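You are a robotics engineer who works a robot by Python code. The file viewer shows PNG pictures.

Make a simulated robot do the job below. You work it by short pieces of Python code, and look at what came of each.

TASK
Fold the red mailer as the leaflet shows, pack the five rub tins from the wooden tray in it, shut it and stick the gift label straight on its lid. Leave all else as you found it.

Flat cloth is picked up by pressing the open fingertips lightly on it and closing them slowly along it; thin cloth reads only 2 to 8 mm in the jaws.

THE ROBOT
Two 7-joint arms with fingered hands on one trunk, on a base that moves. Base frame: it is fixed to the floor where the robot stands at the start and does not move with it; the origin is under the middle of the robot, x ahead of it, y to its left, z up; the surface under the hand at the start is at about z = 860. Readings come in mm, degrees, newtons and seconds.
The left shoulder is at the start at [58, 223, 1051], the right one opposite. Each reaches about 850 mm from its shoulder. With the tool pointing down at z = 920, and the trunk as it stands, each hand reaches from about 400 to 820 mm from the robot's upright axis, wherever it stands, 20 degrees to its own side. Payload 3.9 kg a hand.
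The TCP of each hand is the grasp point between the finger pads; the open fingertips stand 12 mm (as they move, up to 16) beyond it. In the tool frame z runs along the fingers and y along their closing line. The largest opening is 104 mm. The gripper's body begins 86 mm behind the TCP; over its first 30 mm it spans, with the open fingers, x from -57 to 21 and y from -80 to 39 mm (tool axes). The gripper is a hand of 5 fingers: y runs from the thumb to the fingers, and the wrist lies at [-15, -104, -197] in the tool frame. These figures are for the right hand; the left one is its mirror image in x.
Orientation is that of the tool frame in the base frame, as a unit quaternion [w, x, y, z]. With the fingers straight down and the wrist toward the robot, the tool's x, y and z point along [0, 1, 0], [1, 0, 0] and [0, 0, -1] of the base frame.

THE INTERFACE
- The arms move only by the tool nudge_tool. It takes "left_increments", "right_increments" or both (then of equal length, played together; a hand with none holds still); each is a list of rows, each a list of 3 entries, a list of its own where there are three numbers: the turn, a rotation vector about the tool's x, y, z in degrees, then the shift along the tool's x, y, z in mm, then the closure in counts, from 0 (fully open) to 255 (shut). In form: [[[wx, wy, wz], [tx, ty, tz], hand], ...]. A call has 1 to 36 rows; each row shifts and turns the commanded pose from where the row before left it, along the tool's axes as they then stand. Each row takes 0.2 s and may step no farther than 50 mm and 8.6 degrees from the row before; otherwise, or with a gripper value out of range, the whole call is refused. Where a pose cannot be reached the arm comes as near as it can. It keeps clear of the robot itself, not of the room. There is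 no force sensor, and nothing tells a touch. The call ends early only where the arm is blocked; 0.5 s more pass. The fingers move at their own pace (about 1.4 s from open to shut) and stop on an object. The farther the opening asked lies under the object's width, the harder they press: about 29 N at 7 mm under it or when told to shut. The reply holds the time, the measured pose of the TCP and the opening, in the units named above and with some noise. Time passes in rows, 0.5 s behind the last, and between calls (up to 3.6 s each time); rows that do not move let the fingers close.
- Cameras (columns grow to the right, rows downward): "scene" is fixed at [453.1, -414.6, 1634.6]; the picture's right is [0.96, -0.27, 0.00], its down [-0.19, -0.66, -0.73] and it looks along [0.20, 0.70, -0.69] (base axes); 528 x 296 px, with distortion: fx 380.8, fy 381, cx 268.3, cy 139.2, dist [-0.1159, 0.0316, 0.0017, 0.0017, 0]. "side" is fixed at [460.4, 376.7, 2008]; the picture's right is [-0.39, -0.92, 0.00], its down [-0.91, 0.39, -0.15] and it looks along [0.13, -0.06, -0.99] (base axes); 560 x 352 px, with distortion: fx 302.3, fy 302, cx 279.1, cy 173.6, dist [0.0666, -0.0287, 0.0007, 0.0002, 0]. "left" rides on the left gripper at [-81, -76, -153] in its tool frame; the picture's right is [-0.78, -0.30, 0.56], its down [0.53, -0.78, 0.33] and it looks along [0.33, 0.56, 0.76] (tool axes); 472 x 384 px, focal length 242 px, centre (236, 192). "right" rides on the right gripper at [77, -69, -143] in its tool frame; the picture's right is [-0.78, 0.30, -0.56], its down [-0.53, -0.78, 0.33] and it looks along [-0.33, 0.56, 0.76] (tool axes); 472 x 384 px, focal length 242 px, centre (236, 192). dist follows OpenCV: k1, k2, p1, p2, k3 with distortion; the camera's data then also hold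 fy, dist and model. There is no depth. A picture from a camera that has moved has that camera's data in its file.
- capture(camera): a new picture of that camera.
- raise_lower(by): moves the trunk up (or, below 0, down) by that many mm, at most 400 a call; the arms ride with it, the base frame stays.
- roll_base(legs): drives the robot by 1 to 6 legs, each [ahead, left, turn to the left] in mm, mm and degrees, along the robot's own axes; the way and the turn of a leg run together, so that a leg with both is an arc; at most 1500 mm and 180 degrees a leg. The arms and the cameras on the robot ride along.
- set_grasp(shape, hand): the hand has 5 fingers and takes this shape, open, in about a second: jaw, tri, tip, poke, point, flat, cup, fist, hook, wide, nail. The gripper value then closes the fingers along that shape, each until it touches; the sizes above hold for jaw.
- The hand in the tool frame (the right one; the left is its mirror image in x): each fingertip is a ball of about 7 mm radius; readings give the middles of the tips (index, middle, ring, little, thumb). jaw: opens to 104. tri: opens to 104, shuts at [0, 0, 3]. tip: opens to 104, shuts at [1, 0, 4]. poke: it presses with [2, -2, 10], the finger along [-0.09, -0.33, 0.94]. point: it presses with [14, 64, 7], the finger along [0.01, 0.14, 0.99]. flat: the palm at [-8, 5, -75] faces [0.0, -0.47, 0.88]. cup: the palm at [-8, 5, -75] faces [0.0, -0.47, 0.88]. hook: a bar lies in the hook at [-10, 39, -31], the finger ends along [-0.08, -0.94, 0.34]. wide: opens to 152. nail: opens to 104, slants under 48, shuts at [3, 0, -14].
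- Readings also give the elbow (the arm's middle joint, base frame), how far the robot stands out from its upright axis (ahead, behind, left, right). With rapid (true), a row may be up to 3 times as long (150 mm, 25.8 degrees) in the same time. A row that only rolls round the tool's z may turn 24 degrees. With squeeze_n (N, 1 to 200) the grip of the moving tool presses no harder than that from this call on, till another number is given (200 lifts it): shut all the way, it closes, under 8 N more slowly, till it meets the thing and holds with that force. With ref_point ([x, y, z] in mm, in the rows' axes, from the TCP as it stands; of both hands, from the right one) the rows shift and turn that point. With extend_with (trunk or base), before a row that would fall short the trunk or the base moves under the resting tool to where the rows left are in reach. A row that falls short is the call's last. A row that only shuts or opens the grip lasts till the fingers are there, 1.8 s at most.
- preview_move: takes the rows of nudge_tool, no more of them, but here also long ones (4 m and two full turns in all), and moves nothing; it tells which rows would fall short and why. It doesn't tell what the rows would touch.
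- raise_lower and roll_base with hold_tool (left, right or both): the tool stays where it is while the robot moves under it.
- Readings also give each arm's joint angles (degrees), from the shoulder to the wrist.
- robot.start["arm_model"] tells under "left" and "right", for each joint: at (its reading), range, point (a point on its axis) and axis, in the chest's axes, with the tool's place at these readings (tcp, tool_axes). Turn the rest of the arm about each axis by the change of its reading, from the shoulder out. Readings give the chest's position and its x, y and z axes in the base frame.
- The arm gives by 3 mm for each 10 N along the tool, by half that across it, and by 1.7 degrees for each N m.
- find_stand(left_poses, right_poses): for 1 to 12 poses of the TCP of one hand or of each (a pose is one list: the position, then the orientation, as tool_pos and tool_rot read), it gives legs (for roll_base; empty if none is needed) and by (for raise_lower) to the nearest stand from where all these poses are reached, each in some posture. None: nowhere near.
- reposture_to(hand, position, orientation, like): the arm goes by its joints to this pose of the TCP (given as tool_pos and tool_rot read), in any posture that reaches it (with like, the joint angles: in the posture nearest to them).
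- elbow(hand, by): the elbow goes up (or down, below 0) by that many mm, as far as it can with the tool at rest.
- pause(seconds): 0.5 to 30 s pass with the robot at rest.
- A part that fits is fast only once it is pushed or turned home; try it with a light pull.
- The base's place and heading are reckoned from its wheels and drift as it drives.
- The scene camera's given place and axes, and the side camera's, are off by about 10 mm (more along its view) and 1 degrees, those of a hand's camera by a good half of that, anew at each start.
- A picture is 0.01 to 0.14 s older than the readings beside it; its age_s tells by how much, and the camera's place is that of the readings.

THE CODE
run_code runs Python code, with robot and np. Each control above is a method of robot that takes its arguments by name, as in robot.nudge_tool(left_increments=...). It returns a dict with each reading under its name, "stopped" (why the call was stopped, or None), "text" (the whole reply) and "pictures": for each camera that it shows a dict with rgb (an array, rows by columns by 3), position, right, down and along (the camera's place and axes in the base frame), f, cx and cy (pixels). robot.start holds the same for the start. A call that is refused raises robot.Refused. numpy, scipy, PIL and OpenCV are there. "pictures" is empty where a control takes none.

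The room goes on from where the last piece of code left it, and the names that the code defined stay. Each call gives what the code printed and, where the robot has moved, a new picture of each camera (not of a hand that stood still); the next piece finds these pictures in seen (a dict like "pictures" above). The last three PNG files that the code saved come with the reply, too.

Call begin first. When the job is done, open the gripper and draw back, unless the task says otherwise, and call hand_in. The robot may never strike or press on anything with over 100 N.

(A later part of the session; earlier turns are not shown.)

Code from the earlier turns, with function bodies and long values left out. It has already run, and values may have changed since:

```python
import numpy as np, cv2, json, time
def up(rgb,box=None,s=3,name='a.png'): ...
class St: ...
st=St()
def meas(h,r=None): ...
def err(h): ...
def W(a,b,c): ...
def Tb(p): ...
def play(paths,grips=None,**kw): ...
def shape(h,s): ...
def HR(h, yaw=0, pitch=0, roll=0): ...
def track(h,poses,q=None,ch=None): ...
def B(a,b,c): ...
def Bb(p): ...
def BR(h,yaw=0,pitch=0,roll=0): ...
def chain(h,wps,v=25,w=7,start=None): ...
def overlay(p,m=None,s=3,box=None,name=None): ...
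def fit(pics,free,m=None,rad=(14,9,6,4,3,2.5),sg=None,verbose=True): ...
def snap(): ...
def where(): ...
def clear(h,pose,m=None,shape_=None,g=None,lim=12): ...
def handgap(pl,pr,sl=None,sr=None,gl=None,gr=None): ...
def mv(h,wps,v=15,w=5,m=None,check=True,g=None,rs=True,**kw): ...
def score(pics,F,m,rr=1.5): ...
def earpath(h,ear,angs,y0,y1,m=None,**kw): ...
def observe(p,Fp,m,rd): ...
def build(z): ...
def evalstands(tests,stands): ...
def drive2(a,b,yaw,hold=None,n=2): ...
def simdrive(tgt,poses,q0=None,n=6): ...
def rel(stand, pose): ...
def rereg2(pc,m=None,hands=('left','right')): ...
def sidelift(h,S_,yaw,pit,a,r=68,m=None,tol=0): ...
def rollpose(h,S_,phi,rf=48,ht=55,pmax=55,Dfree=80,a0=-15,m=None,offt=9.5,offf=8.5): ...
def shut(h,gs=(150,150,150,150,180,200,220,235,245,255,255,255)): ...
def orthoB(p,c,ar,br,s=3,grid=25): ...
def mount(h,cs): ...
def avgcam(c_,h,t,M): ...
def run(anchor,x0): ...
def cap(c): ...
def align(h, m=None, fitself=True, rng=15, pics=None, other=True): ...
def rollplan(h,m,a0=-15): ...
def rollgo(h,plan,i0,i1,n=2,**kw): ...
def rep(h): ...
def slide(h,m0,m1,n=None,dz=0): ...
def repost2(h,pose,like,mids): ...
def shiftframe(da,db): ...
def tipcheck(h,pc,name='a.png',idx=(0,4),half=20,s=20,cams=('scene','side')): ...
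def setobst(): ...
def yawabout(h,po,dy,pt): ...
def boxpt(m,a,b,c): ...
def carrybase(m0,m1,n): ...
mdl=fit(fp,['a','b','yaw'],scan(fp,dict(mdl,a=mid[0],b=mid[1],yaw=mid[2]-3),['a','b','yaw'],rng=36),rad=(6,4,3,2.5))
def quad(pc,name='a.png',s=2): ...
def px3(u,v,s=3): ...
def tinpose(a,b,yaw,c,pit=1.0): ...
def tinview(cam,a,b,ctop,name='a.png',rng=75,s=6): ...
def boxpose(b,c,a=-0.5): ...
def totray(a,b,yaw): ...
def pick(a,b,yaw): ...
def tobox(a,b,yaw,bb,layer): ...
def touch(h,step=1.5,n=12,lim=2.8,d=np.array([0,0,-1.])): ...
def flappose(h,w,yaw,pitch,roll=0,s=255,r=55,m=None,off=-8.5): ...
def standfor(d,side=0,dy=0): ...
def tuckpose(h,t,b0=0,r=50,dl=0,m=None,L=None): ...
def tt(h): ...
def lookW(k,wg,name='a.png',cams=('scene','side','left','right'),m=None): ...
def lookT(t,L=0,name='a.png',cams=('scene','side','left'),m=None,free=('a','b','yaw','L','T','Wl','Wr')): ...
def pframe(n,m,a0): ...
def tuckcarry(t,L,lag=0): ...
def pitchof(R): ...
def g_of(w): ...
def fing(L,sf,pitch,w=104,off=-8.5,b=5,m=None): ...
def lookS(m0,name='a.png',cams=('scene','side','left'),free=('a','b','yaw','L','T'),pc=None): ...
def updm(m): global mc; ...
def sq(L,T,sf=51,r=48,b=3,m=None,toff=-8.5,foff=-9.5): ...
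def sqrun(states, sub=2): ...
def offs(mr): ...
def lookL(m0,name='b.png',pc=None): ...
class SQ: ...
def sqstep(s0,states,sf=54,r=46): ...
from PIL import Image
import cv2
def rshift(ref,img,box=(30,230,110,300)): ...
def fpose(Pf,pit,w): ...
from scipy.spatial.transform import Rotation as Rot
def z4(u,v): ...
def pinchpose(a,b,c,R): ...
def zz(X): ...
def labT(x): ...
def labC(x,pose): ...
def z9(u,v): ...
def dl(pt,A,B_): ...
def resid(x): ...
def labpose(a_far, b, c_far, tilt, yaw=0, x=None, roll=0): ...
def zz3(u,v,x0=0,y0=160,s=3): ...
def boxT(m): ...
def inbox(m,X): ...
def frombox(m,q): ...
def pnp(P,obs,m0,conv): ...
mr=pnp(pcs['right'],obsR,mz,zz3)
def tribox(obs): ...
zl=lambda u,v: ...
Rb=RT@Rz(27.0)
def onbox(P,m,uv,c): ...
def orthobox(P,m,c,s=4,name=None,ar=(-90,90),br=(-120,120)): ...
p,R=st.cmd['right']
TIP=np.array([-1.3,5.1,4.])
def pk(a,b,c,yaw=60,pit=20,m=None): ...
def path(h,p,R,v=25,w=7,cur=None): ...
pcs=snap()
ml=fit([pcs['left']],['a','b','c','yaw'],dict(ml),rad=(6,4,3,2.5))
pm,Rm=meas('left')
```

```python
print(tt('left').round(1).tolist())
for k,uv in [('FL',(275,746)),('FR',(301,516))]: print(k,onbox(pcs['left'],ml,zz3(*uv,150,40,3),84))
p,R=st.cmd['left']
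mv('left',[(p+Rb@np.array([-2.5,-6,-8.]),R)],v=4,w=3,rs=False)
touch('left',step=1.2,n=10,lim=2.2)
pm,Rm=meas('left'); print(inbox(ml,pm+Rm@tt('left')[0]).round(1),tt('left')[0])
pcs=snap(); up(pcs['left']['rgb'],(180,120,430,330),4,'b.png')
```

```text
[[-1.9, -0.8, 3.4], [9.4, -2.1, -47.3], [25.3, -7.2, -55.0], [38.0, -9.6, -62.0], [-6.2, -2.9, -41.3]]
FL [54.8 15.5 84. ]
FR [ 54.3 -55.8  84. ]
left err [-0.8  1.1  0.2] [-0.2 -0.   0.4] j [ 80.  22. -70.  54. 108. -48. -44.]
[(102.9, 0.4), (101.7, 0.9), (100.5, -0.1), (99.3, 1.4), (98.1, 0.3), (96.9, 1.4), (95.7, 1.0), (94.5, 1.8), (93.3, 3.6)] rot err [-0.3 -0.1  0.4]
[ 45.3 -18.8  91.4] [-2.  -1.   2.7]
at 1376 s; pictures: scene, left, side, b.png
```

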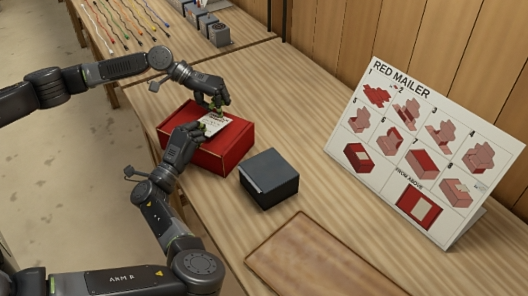

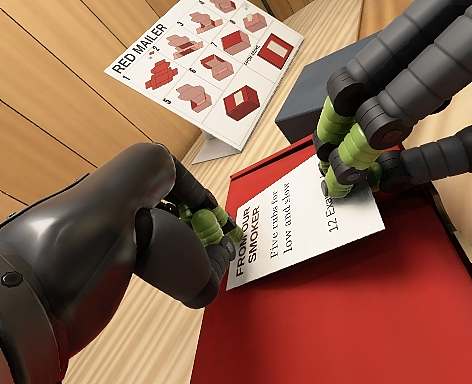

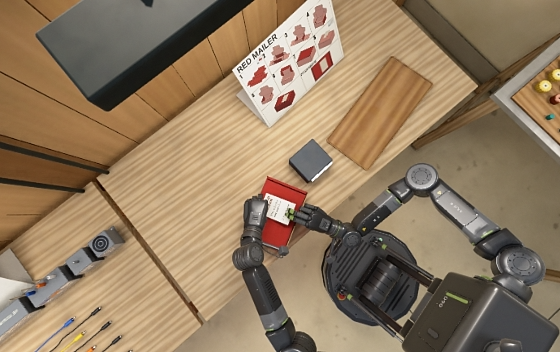

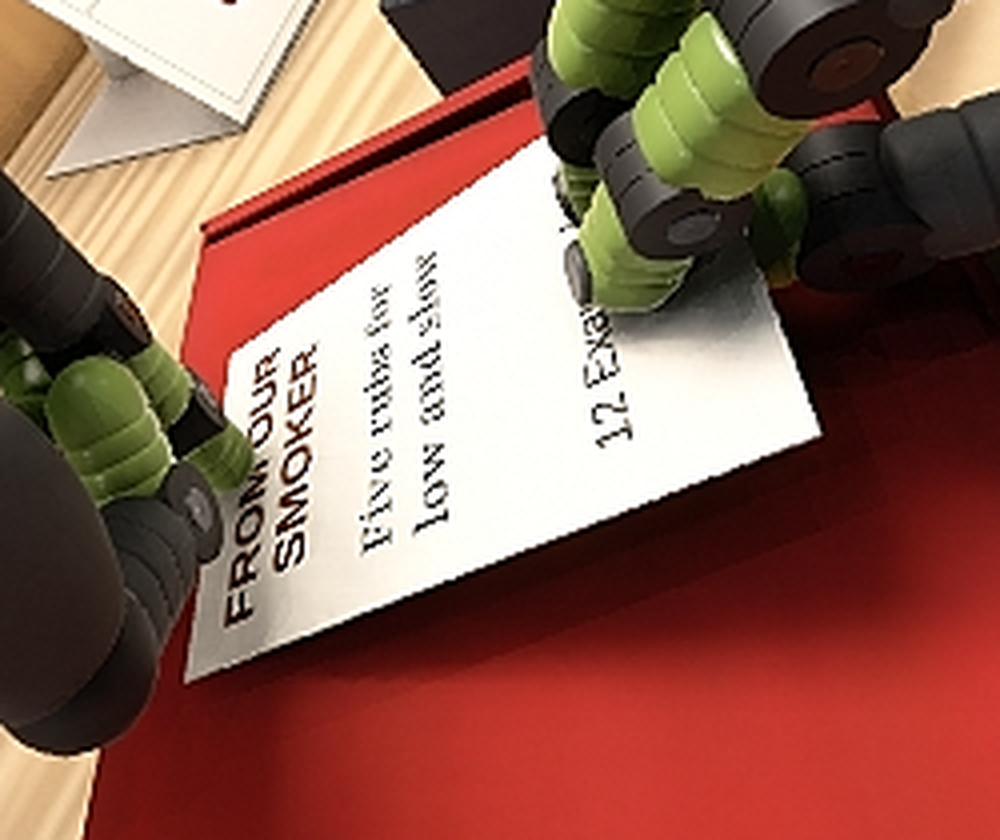

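```python
h='right'; p,R=st.cmd[h]
print(clear(h,(p,R),m=mr,shape_='jaw',g=255,lim=20),clear(h,(p+[0,0,3],R),m=mr,shape_='jaw',g=225,lim=20))
play({h:[(p+[0,0,1.5],R),(p+[0,0,3],R),(p+[0,0,3],R)]},{h:[238,226,226]}); robot.pause(seconds=.5); print(tt(h).round(1).tolist()); print(err('left'),err('right'))
pcs=snap(); up(pcs['left']['rgb'],(180,120,430,330),4,'b.png'); up(pcs['right']['rgb'],(80,150,330,320),4,'z.png')
```

```text
{'F': (3.0, 5), 'L': (10.0, 9), 'T': (10.7, 5)} {'F': (2.7, 5), 'L': (7.3, 9), 'T': (10.3, 6)}
[[8.6, 11.9, 2.0], [-8.0, 12.5, 3.0], [-25.2, -5.6, -62.0], [-35.7, -6.6, -66.5], [-0.3, -15.2, 3.3]]
(array([-0.6,  1.2,  2.8]), array([-0.3,  0.1,  0.2])) (array([ 0.2, -0.7,  0.1]), array([-0.3, -0. , -0.1]))
at 1378 s; pictures: scene, right, side, b.png, z.png
```

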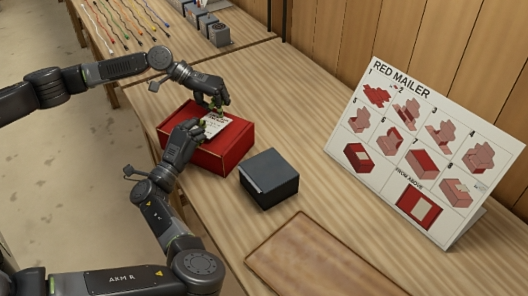

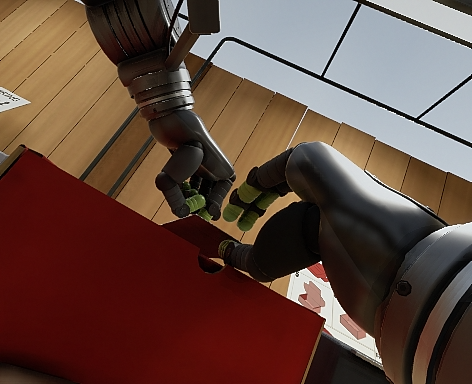

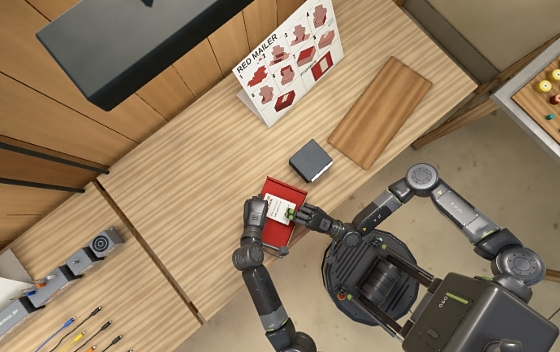

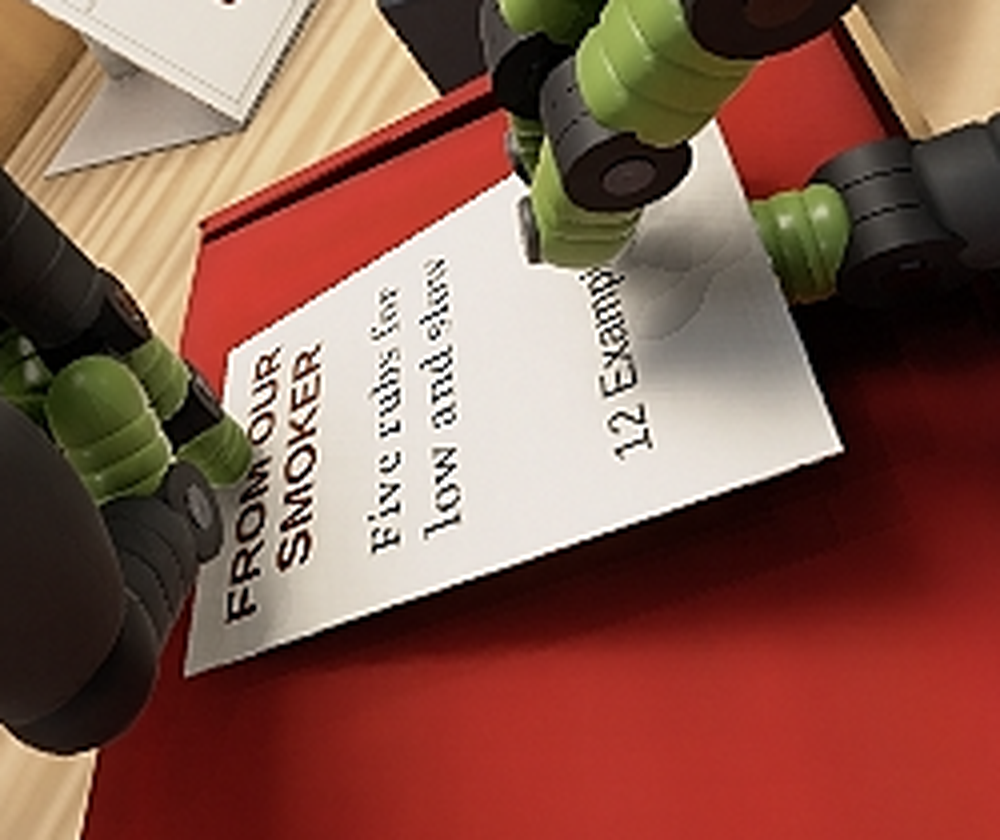

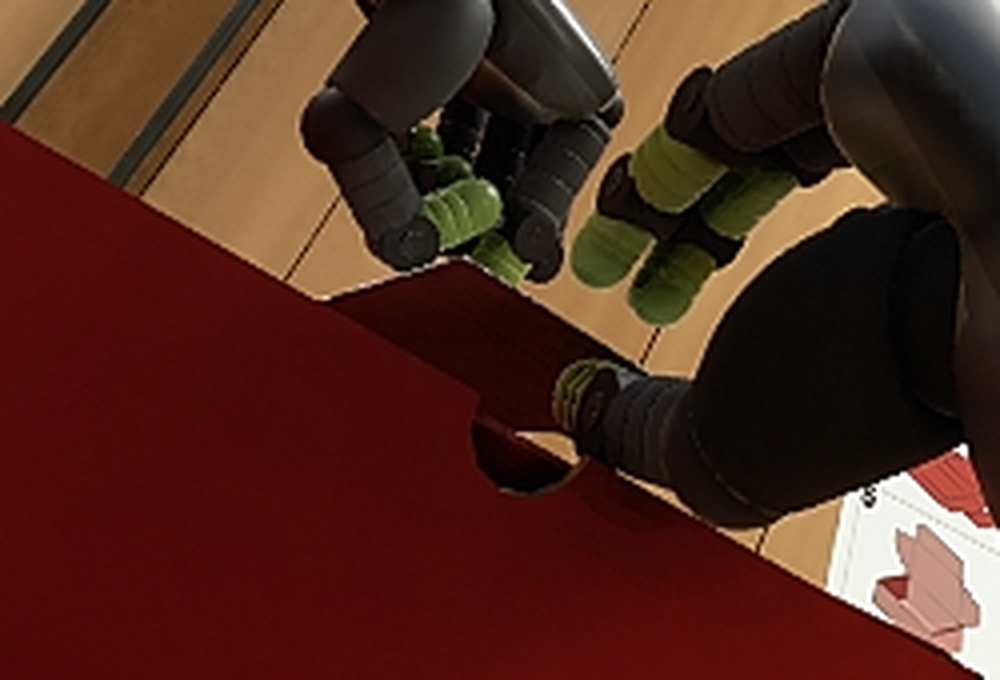

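```python
p,R=st.cmd['right']; pl,Rl=st.cmd['left']
n=12
PR=[(p+Rb@np.array([-2.*i,0,-0.08*i]),R) for i in range(1,n+1)]
PLf=[(pl+np.array([0,0,-1.2*i/n]),Rl) for i in range(1,n+1)]
play({'right':PR,'left':PLf}); robot.pause(seconds=.5); print(err('left'),err('right'))
pcs=snap(); up(pcs['left']['rgb'],(180,120,440,330),4,'b.png')
ml=fit([pcs['left']],['a','b','c','yaw'],dict(ml),rad=(4,3,2.5))
lidc=lambda A: 84.5-(73.5-A)*0.0456
im=orthobox(pcs['left'],ml,lidc,name='z.png')
```

```text
(array([-0.8, -0. ,  2.4]), array([-0.3,  0.1,  0.2])) (array([-0.3, -1.6,  0.6]), array([-0.3,  0. ,  0.1]))
fit {'a': -8.5, 'b': -146.8, 'c': 1.6, 'yaw': 26.6} n [98] med 0.36
at 1381 s; pictures: scene, right, side, b.png, z.png
```

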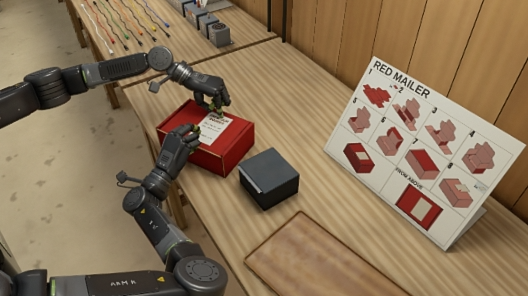

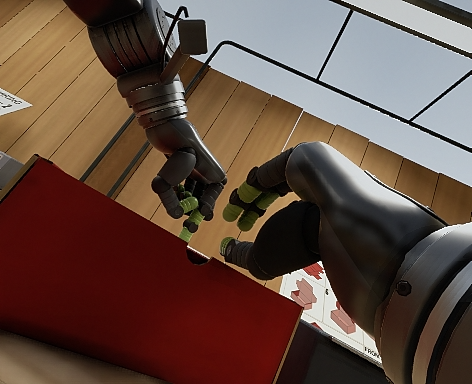

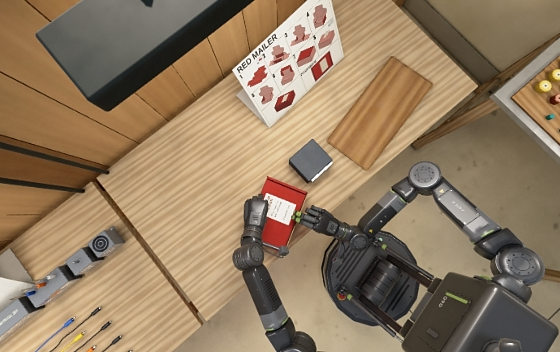

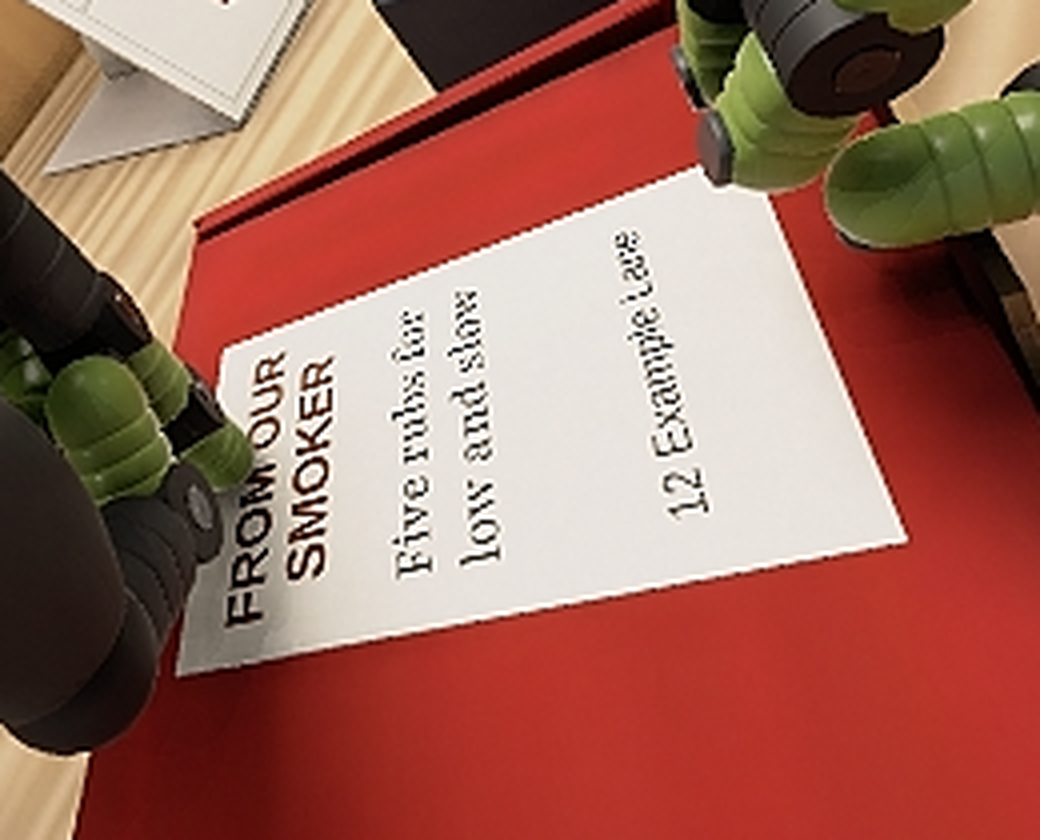

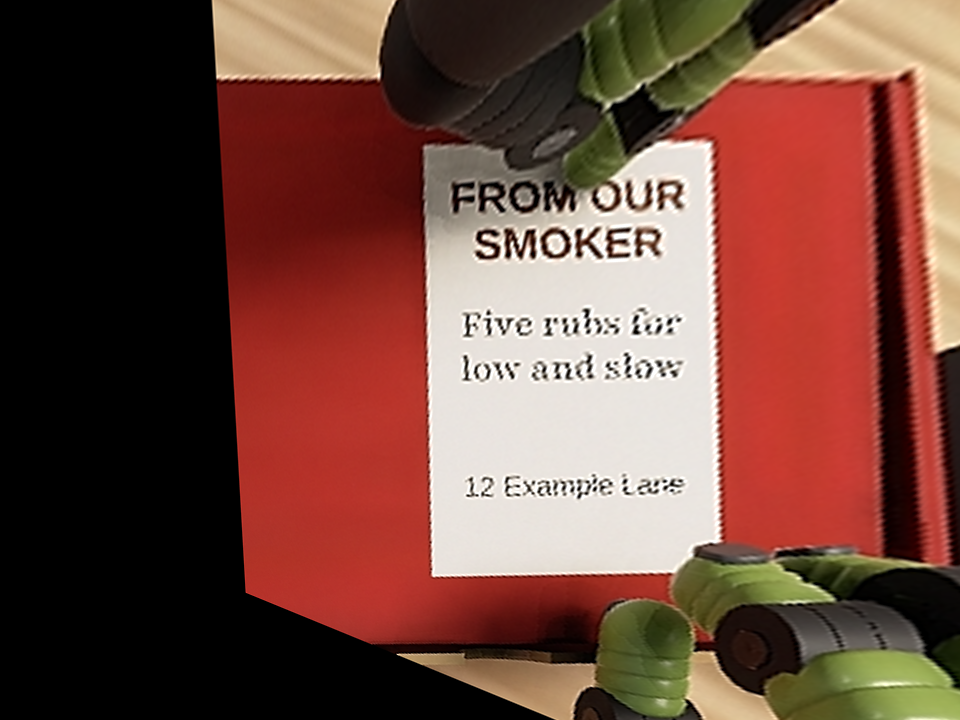

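```python
p,R=st.cmd['right']
mv('right',[(p+Rb@np.array([-25,0,5.]),R),(p+Rb@np.array([-70,-90,50.]),R)],v=12,w=4)
TIP=np.array([-2,-1,3.]); 
def press(a,b,lim=3.6,yaw=75):
    c0=lidc(a)+7
    p,R=st.cmd['left']; up_=(np.r_[p[:2],max(p[2],pk(a,b,c0+12,yaw)[0][2])],R)
    mv('left',[up_,pk(a,b,c0+12,yaw),pk(a,b,c0+1.5,yaw)],v=8,w=4,rs=False)
    touch('left',step=1.5,n=6,lim=lim); robot.pause(seconds=.8)
    pm,Rm=meas('left'); print('tip',inbox(ml,pm+Rm@tt('left')[0]).round(1),'lid',round(lidc(a),1),err('left')[0])
touch('left',step=1.2,n=3,lim=3.6)
press(0,-19,lim=4.2)
pcs=snap(); up(pcs['left']['rgb'],(130,120,400,340),4,'b.png')
```

```text
right err [ 0.6  0.3 -0.4] [0.1 0.  0.1] j [ 67.  45. -98. 122. -54. -74. 108.]
[(90.9, 2.8), (89.7, 3.7)] rot err [-0.3 -0.1  0.4]
left err [-0.   0.4  0.7] [-0.3  0.2  0.2] j [ 79.  29. -75.  70. 102. -42. -32.]
[(92.9, 2.6), (91.4, 2.0), (89.9, 2.9), (88.4, 4.1), (86.9, 5.3)] rot err [-0.4 -0.4  0.4]
tip [  1.1 -22.1  88.2] lid 81.1 [ 2.1 -0.6  5.4]
at 1395 s; pictures: scene, right, left, side, b.png
```

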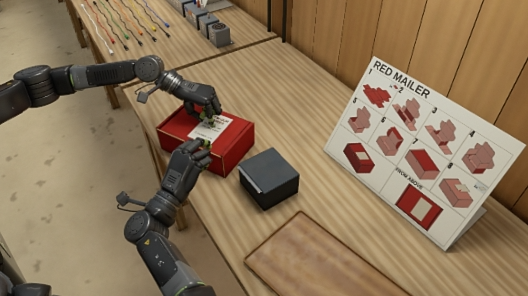

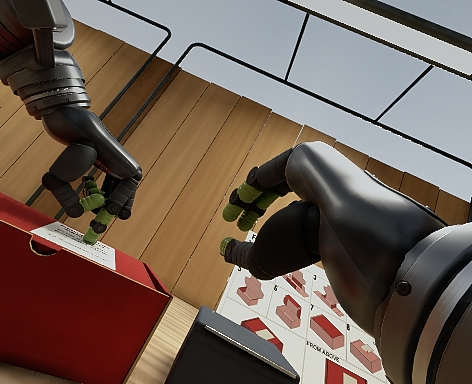

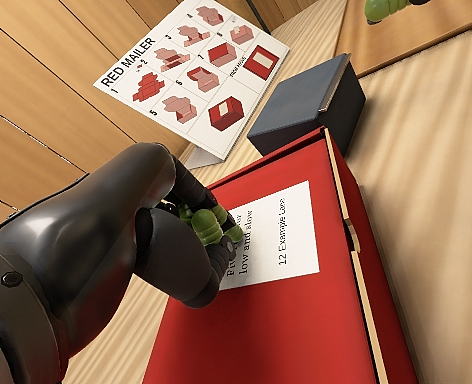

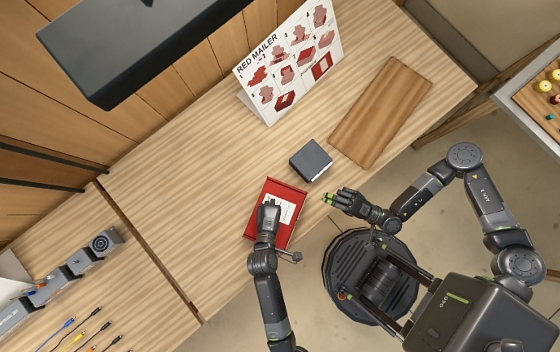

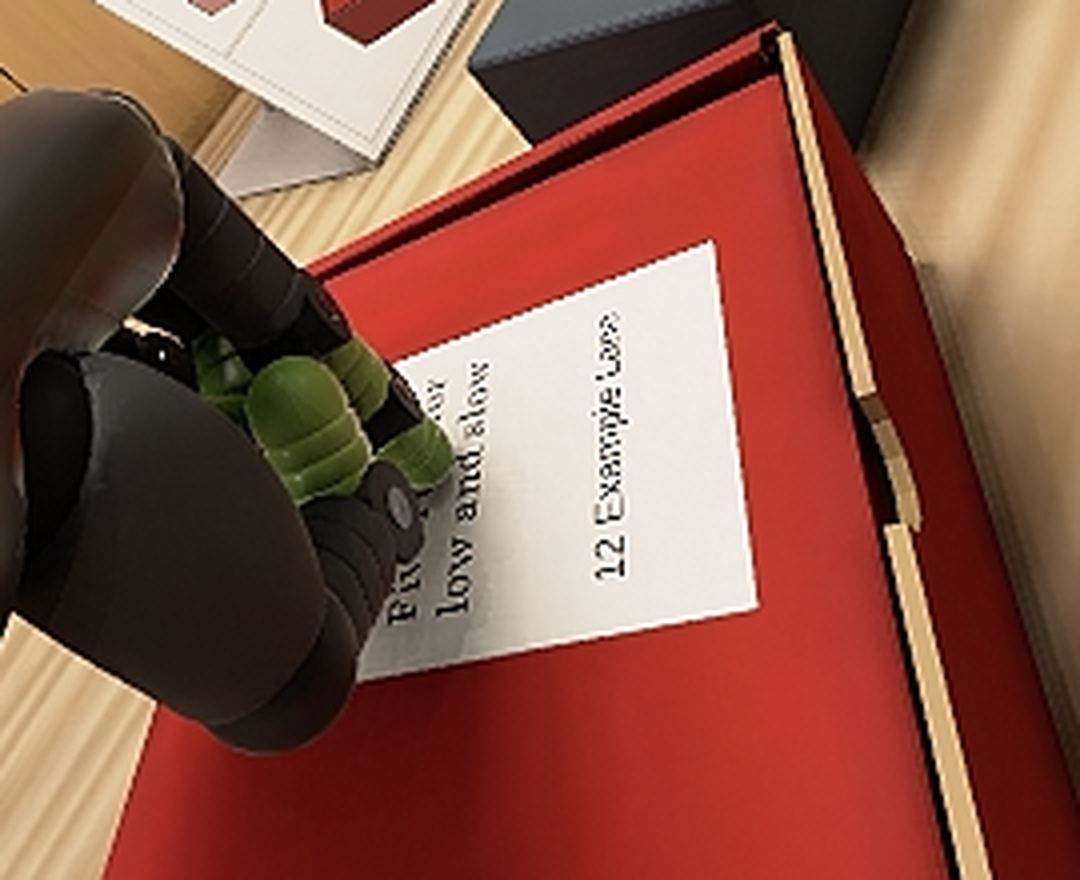

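```python
p,R=st.cmd['right']
mv('right',[(W(-130,-440,190),HR('right',10,50))],v=20,w=5)
for a_,b_ in [(-42,-19),(-44,6),(-44,-44),(0,-44),(43,-44),(43,6),(0,6)]:
    press(a_,b_,lim=3.4)
p,R=st.cmd['left']; mv('left',[(p+[0,0,25],R)],v=8,w=4,rs=False)
```

```text
Traceback (most recent call last):
  File "code283", line 2, in <module>
    mv('right',[(W(-130,-440,190),HR('right',10,50))],v=20,w=5)
    ~~^^^^^^^^^^^^^^^^^^^^^^^^^^^^^^^^^^^^^^^^^^^^^^^^^^^^^^^^^
  File "code63", line 9, in mv
    if check and wst>2: raise RuntimeError(f'my IK fails {wst} {q}')
                        ^^^^^^^^^^^^^^^^^^^^^^^^^^^^^^^^^^^^^^^^^^^^
RuntimeError: my IK fails 32.080265535921576 [ 16.5  31.3 -21.4 142.  -15.5 -68.3  41.5]
at 1395 s; pictures: scene, side
```

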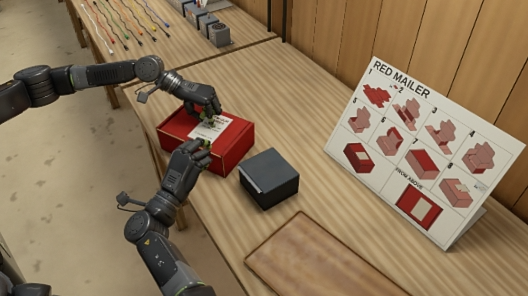

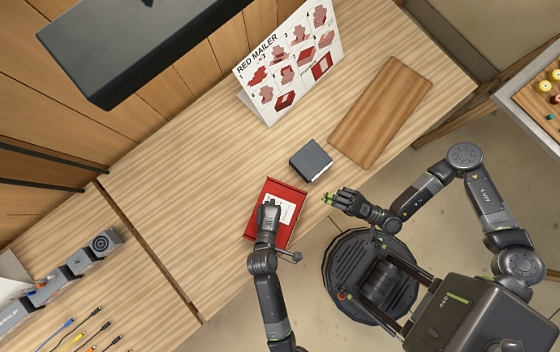

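```python
mv('right',[(W(-50,-400,180),HR('right',15,65))],v=20,w=5)
for a_,b_ in [(-42,-19),(-44,6),(-44,-44),(0,-44),(43,-44),(43,6),(0,6)]:
    press(a_,b_,lim=3.4)
p,R=st.cmd['left']; mv('left',[(p+[0,0,25],R)],v=8,w=4,rs=False)
```

```text
right err [ 0.4 -0.6 -0.8] [-0.  -0.   0.3] j [ 72.  57. -95. 128. -39. -73. 105.]
left err [1.1 0.5 0.7] [-0.2  0.1  0.2] j [ 80.  34. -79.  82.  96. -37. -21.]
[(91.0, 1.6), (89.5, 3.2), (88.0, 4.5)] rot err [-0.2 -0.   0.2]
tip [-41.4 -19.7  87.4] lid 79.2 [0.3 0.4 4.5]
left err [ 0.  -0.2  0.6] [-0.2  0.1  0.2] j [ 78.  38. -78.  85.  98. -37. -23.]
[(90.9, 0.8), (89.4, 2.1), (87.9, 1.9), (86.4, 2.9), (84.9, 4.8)] rot err [-0.5 -0.3  0.3]
tip [-42.6   4.9  86.2] lid 79.1 [0.4 0.8 4.9]
left err [ 0.5 -0.8 -1.1] [-0.   0.1  0.3] j [ 80.  30. -80.  80.  94. -36. -18.]
[(90.9, 0.3), (89.4, 1.6), (87.9, 3.0), (86.4, 4.4)] rot err [-0.6 -0.3  0.3]
tip [-43.8 -45.8  86. ] lid 79.1 [ 1.  -1.   4.4]
left err [ 0.6 -0.8 -0.7] [-0.1  0.   0.2] j [ 80.  25. -76.  67. 102. -41. -31.]
[(92.9, -0.2), (91.4, 2.0), (89.9, 3.4), (88.4, 4.7)] rot err [-0.3 -0.1  0.4]
tip [  1.6 -45.4  88.6] lid 81.1 [0.5 1.  4.5]
left err [ 0.2 -0.   0.2] [-0.2  0.1  0.2] j [ 80.  18. -71.  50. 107. -46. -44.]
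[(94.9, -0.6), (93.4, 1.3), (91.9, 2.7), (90.4, 4.0)] rot err [-0.2 -0.2  0.2]
tip [ 44.  -44.3  90.3] lid 83.1 [0.3 0.4 4.1]
left err [1.2 0.  0.5] [-0.2 -0.   0.2] j [ 79.  26. -70.  57. 109. -48. -45.]
[(94.9, 0.7), (93.4, 1.7), (91.9, 3.1), (90.4, 4.5)] rot err [-0.4  0.   0.2]
tip [44.   6.4 90.3] lid 83.1 [-0.9  1.8  4.4]
left err [-0.1  1.1 -0.2] [-0.1  0.   0.2] j [ 78.  32. -74.  72. 104. -42. -34.]
[(92.9, 0.3), (91.4, 1.7), (89.9, 3.0), (88.4, 4.5)] rot err [-0.4 -0.1  0.2]
tip [ 0.9  5.1 89.3] lid 81.1 [-0.4  1.8  4.5]
left err [-0.5  1.7 -0.6] [-0.2  0.1  0.2] j [ 79.  33. -73.  73. 103. -44. -33.]
at 1446 s; pictures: scene, right, left, side
```

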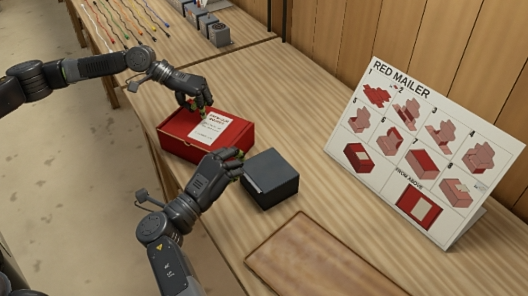

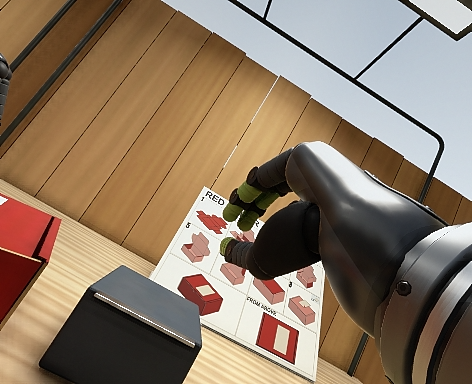

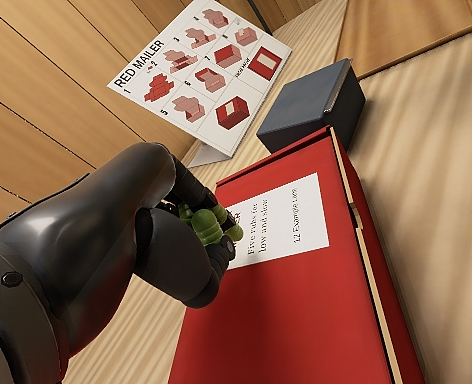

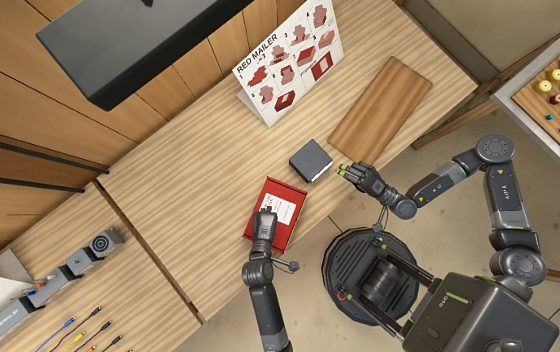

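```python
VIEW=(B(45,25,170),BR('left',62,22))
mv('left',[VIEW],v=12,w=4); robot.pause(seconds=.6); P0_=cap('left')
m0_=fit([P0_],['a','b','c','yaw'],dict(ml),rad=(6,4,3,2.5)); i0=orthobox(P0_,m0_,lidc,s=3)
c0=lidc(0)+7
mv('left',[pk(0,-19,c0+15,75),pk(0,-19,c0+2,75)],v=8,w=4)
p,R=st.cmd['left']; z0=Tb(p)[2]; p=p+[0,0,92.0-z0]
play({'left':[(p,R),(p,R)]}); print(err('left')[0])
play({'left':[(p+Rb@np.array([d,0,d*0.0456]),R) for d in (1,2,3,4,5,6)]}); print(err('left')[0])
p,R=st.cmd['left']; mv('left',[(p+[0,0,20],R),VIEW],v=10,w=4,rs=False); robot.pause(seconds=.6); P1_=cap('left')
m1_=fit([P1_],['a','b','c','yaw'],dict(m0_),rad=(6,4,3,2.5)); i1=orthobox(P1_,m1_,lidc,s=3)
Image.fromarray(np.hstack([i0,i1])).save('z.png')
def labmeas(im,s=3):
    mk=(im[...,1]>150)&(im[...,2]>150); mk[:int(25*s)]=0; mk[int(158*s):]=0; mk[:,:int(80*s)]=0; mk[:,int(205*s):]=0
    mk=cv2.morphologyEx(mk.astype(np.uint8),cv2.MORPH_CLOSE,np.ones((15,15),np.uint8))
    c=max(cv2.findContours(mk,0,1)[0],key=cv2.contourArea); (x,y),(w,h_),an=cv2.minAreaRect(c); return dict(a=round(90-y/s,1),b=round(120-x/s,1),size=(round(w/s,1),round(h_/s,1)),ang=round(an,1))
print(labmeas(i0),labmeas(i1))
```

```text
left err [-0.3  0.7 -0.3] [-0.2  0.1 -0.3] j [ 87.  36. -77.  76.  95. -40. -14.]
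fit {'a': -7.6, 'b': -146.4, 'c': 5.0, 'yaw': 26.9} n [271] med 0.5
left err [-0.9  0.7 -0.8] [-0.   0.2  0.1] j [ 79.  29. -75.  70. 103. -42. -33.]
[-0.7  0.7  0.7]
[ 0.3 -0.1  1.6]
left err [0.4 0.2 0.4] [-0.1 -0.2  0.1] j [ 88.  36. -78.  76.  94. -40. -13.]
fit {'a': -7.0, 'b': -145.6, 'c': 6.3, 'yaw': 27.0} n [261] med 0.51
{'a': -0.3, 'b': -20.9, 'size': (109.9, 73.6), 'ang': 89.5} {'a': -0.4, 'b': -21.0, 'size': (109.4, 73.3), 'ang': 89.5}
at 1457 s; pictures: scene, left, side, z.png
```

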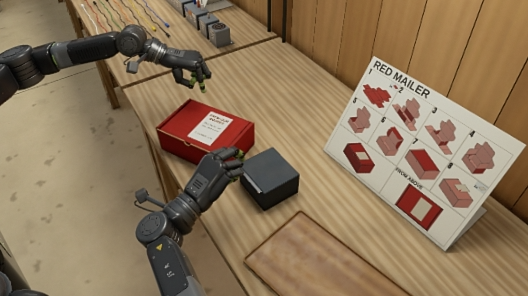

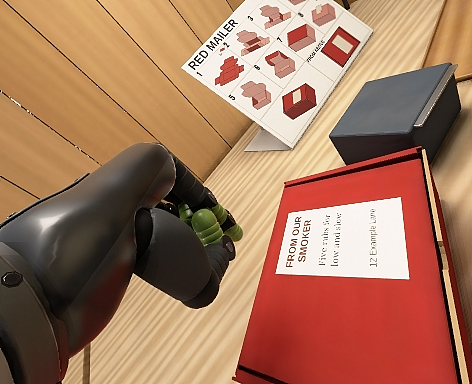

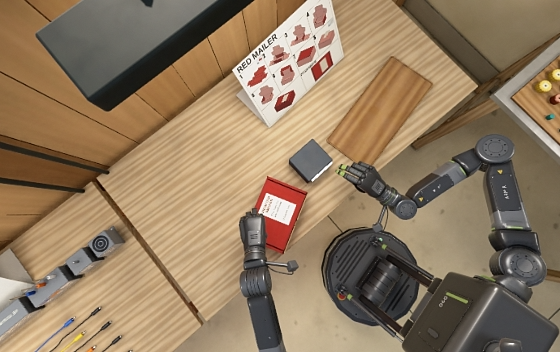

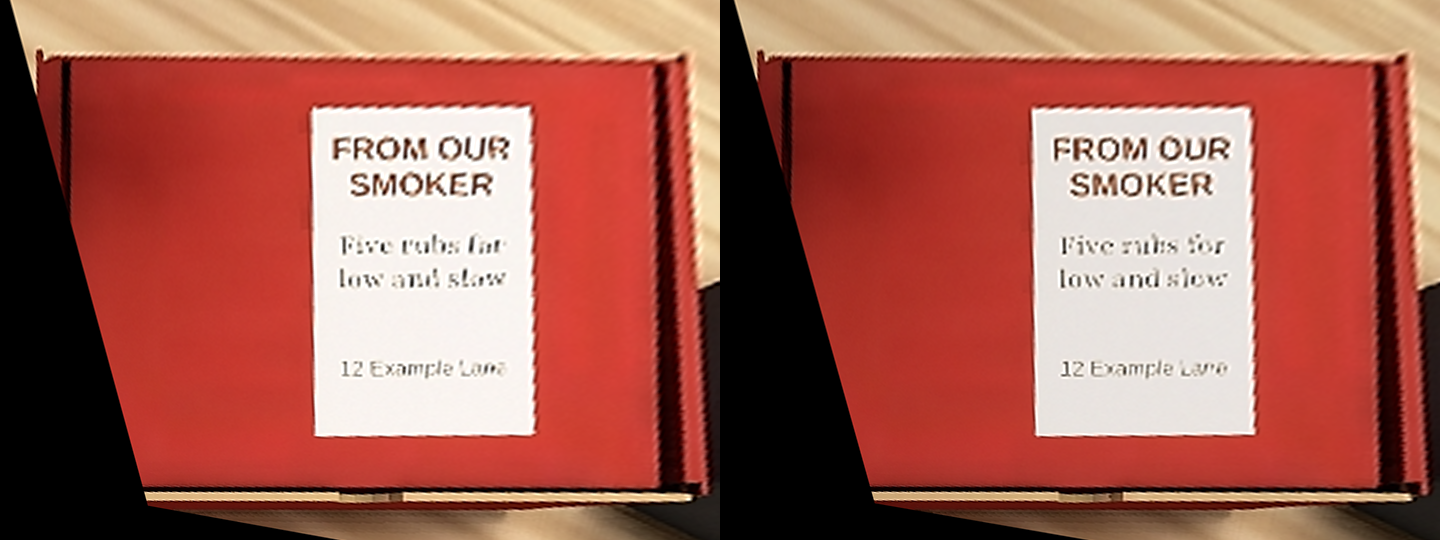

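```python
mv('left',[(B(0,150,230),BR('left',55,35))],v=20,w=5)
mv('right',[(W(-30,-520,230),HR('right',15,60))],v=20,w=5)
shape('left','jaw'); shape('right','jaw')
play({'left':[st.cmd['left']]*2,'right':[st.cmd['right']]*2},{'left':[0,0],'right':[0,0]},squeeze_n=200)
print(st.last['left_gripper_width'],st.last['right_gripper_width'],st.last['stands out'],Tb(np.array([0,0,0.])).round(),where())
pcs=snap(); S=robot.start['pictures']
for c in ('scene','side'):
    a_=S[c]['rgb']; b_=pcs[c]['rgb']; Image.fromarray(np.vstack([a_,b_])).resize((a_.shape[1]*2,a_.shape[0]*4),Image.LANCZOS).save(c+'_cmp.png')
```

```text
left err [-1.7 -1.1 -0.1] [-0.2  0.3  0.1] j [ 84.  63. -72. 102.  92. -29.  -4.]
right err [ 0.4 -0.2  2.3] [0.1 0.2 0.3] j [ 78.  81. -87. 130. -26. -48. 107.]
left jaw [[-3.9, 49.2, 4.9], [11.1, 56.0, 5.0], [26.9, 48.7, 1.8], [43.1, 46.6, -13.7], [0.8, -57.1, 2.0]] 97.6
right jaw [[6.1, 54.8, 3.7], [-10.8, 56.5, 3.4], [-29.1, 51.5, 2.6], [-42.2, 48.0, -14.9], [-0.4, -58.9, 2.0]] 102.9
97.6 98.5 [644.0, 381.0, 579.0, 612.0] [-586. -375. -860.] [-607.7 -332.1   11.8]
at 1466 s; pictures: scene, right, left, side, scene_cmp.png, side_cmp.png
```

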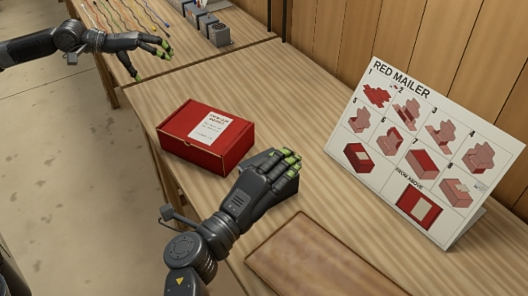

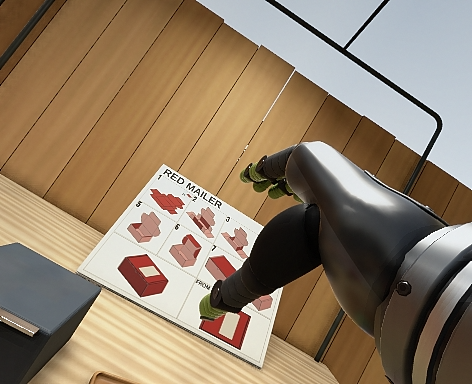

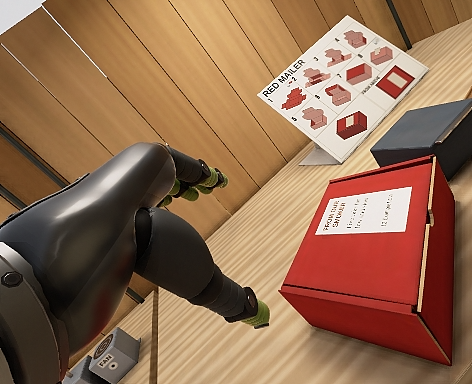

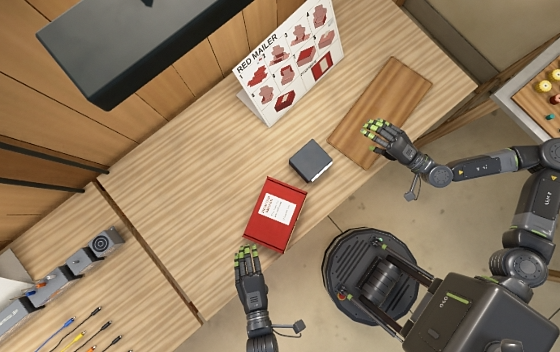

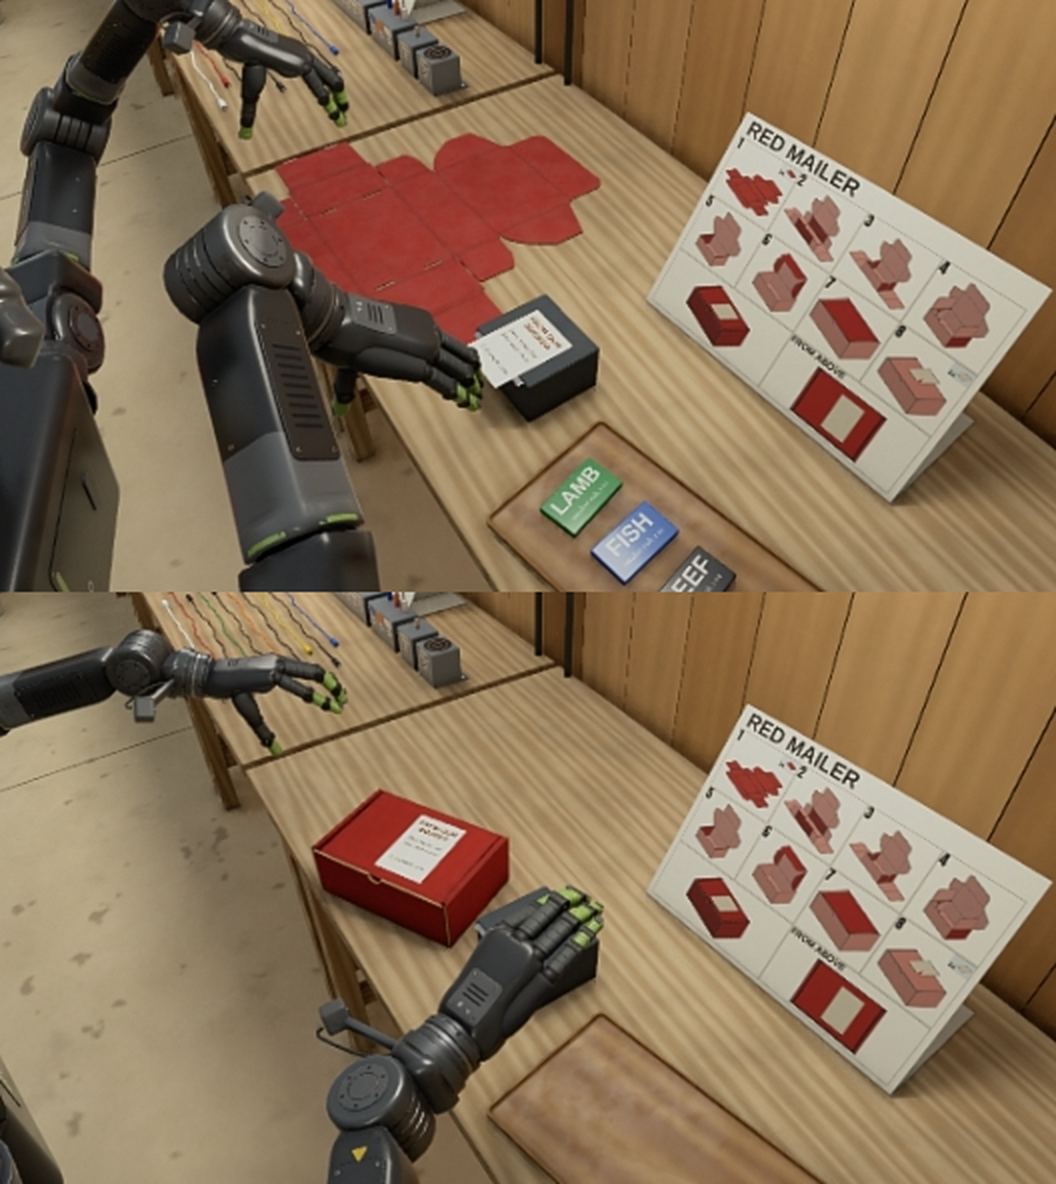

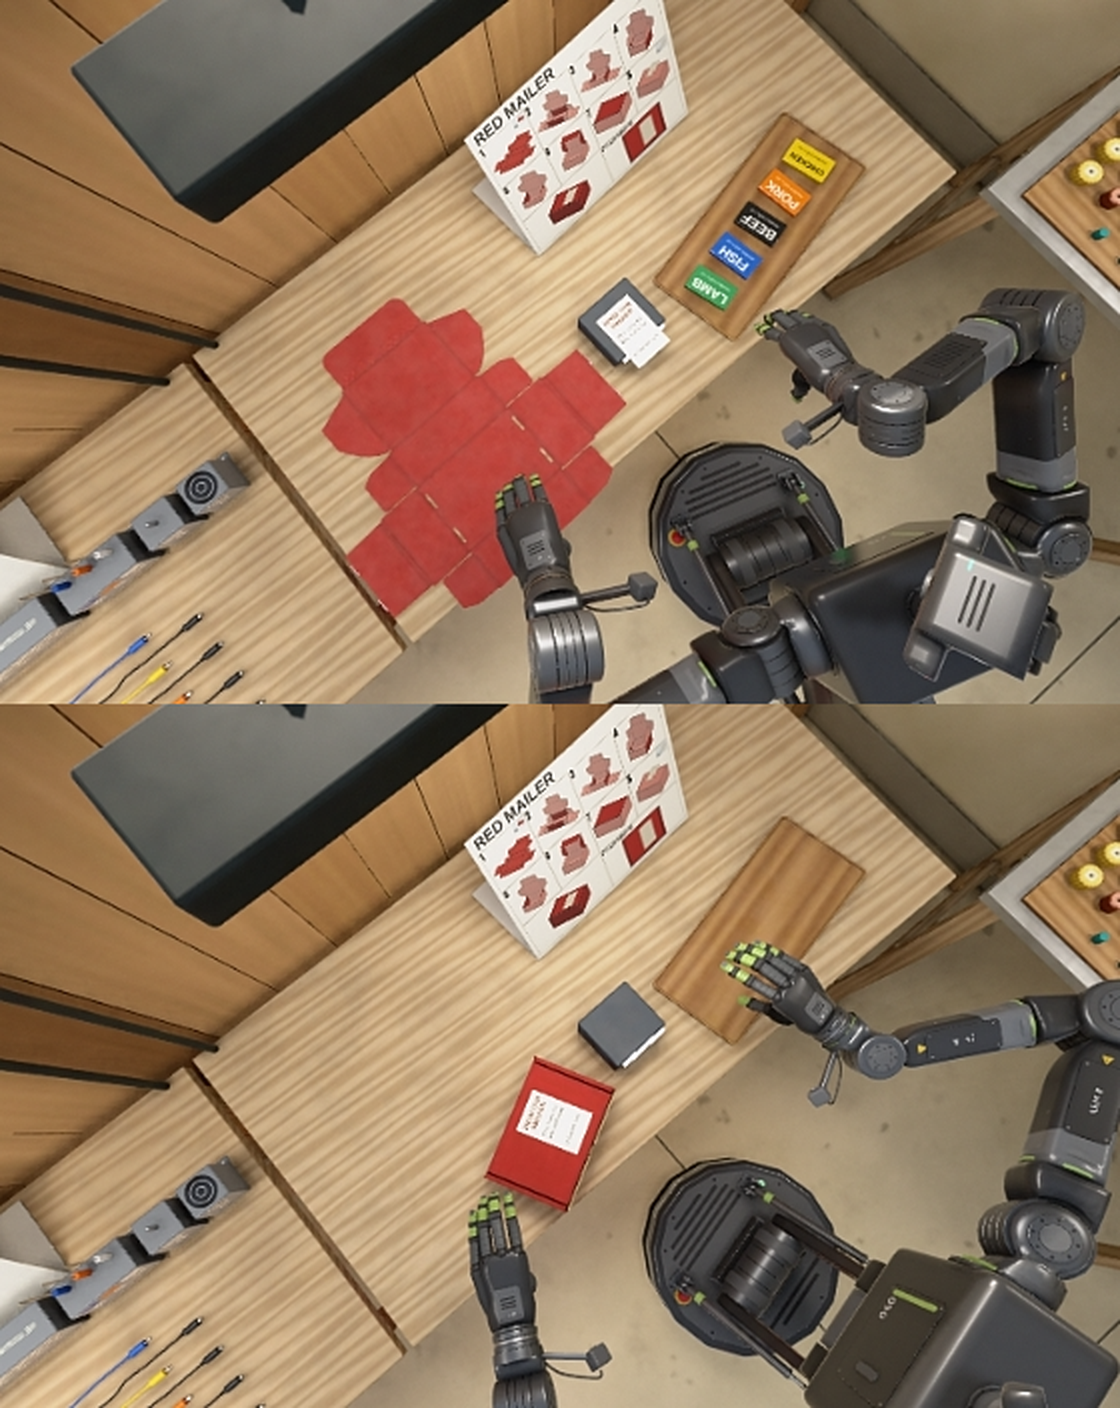

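```python
mv('left',[(B(-10,210,280),BR('left',50,38))],v=20,w=5)
robot.pause(seconds=15); pcs=snap()
m=fit([pcs[c] for c in ('left',)],['a','b','yaw','L','F','K'],dict(mdl,a=-7,b=-147,yaw=27,L=91),rad=(6,4,3,2.5))
up(pcs['left']['rgb'],(260,120,472,360),4,'b.png'); up(pcs['scene']['rgb'],(140,85,320,225),6,'z.png')
```

```text
left err [-0.7 -2.4 -0.2] [ 0.2 -0.1  0. ] j [ 86.  73. -68. 107.  95. -30.  -2.]
fit {'a': -8.6, 'b': -144.3, 'yaw': 26.7, 'L': 85.5, 'F': 89.5, 'K': 94.2} n [288] med 0.44
at 1487 s; pictures: scene, left, side, b.png, z.png
```

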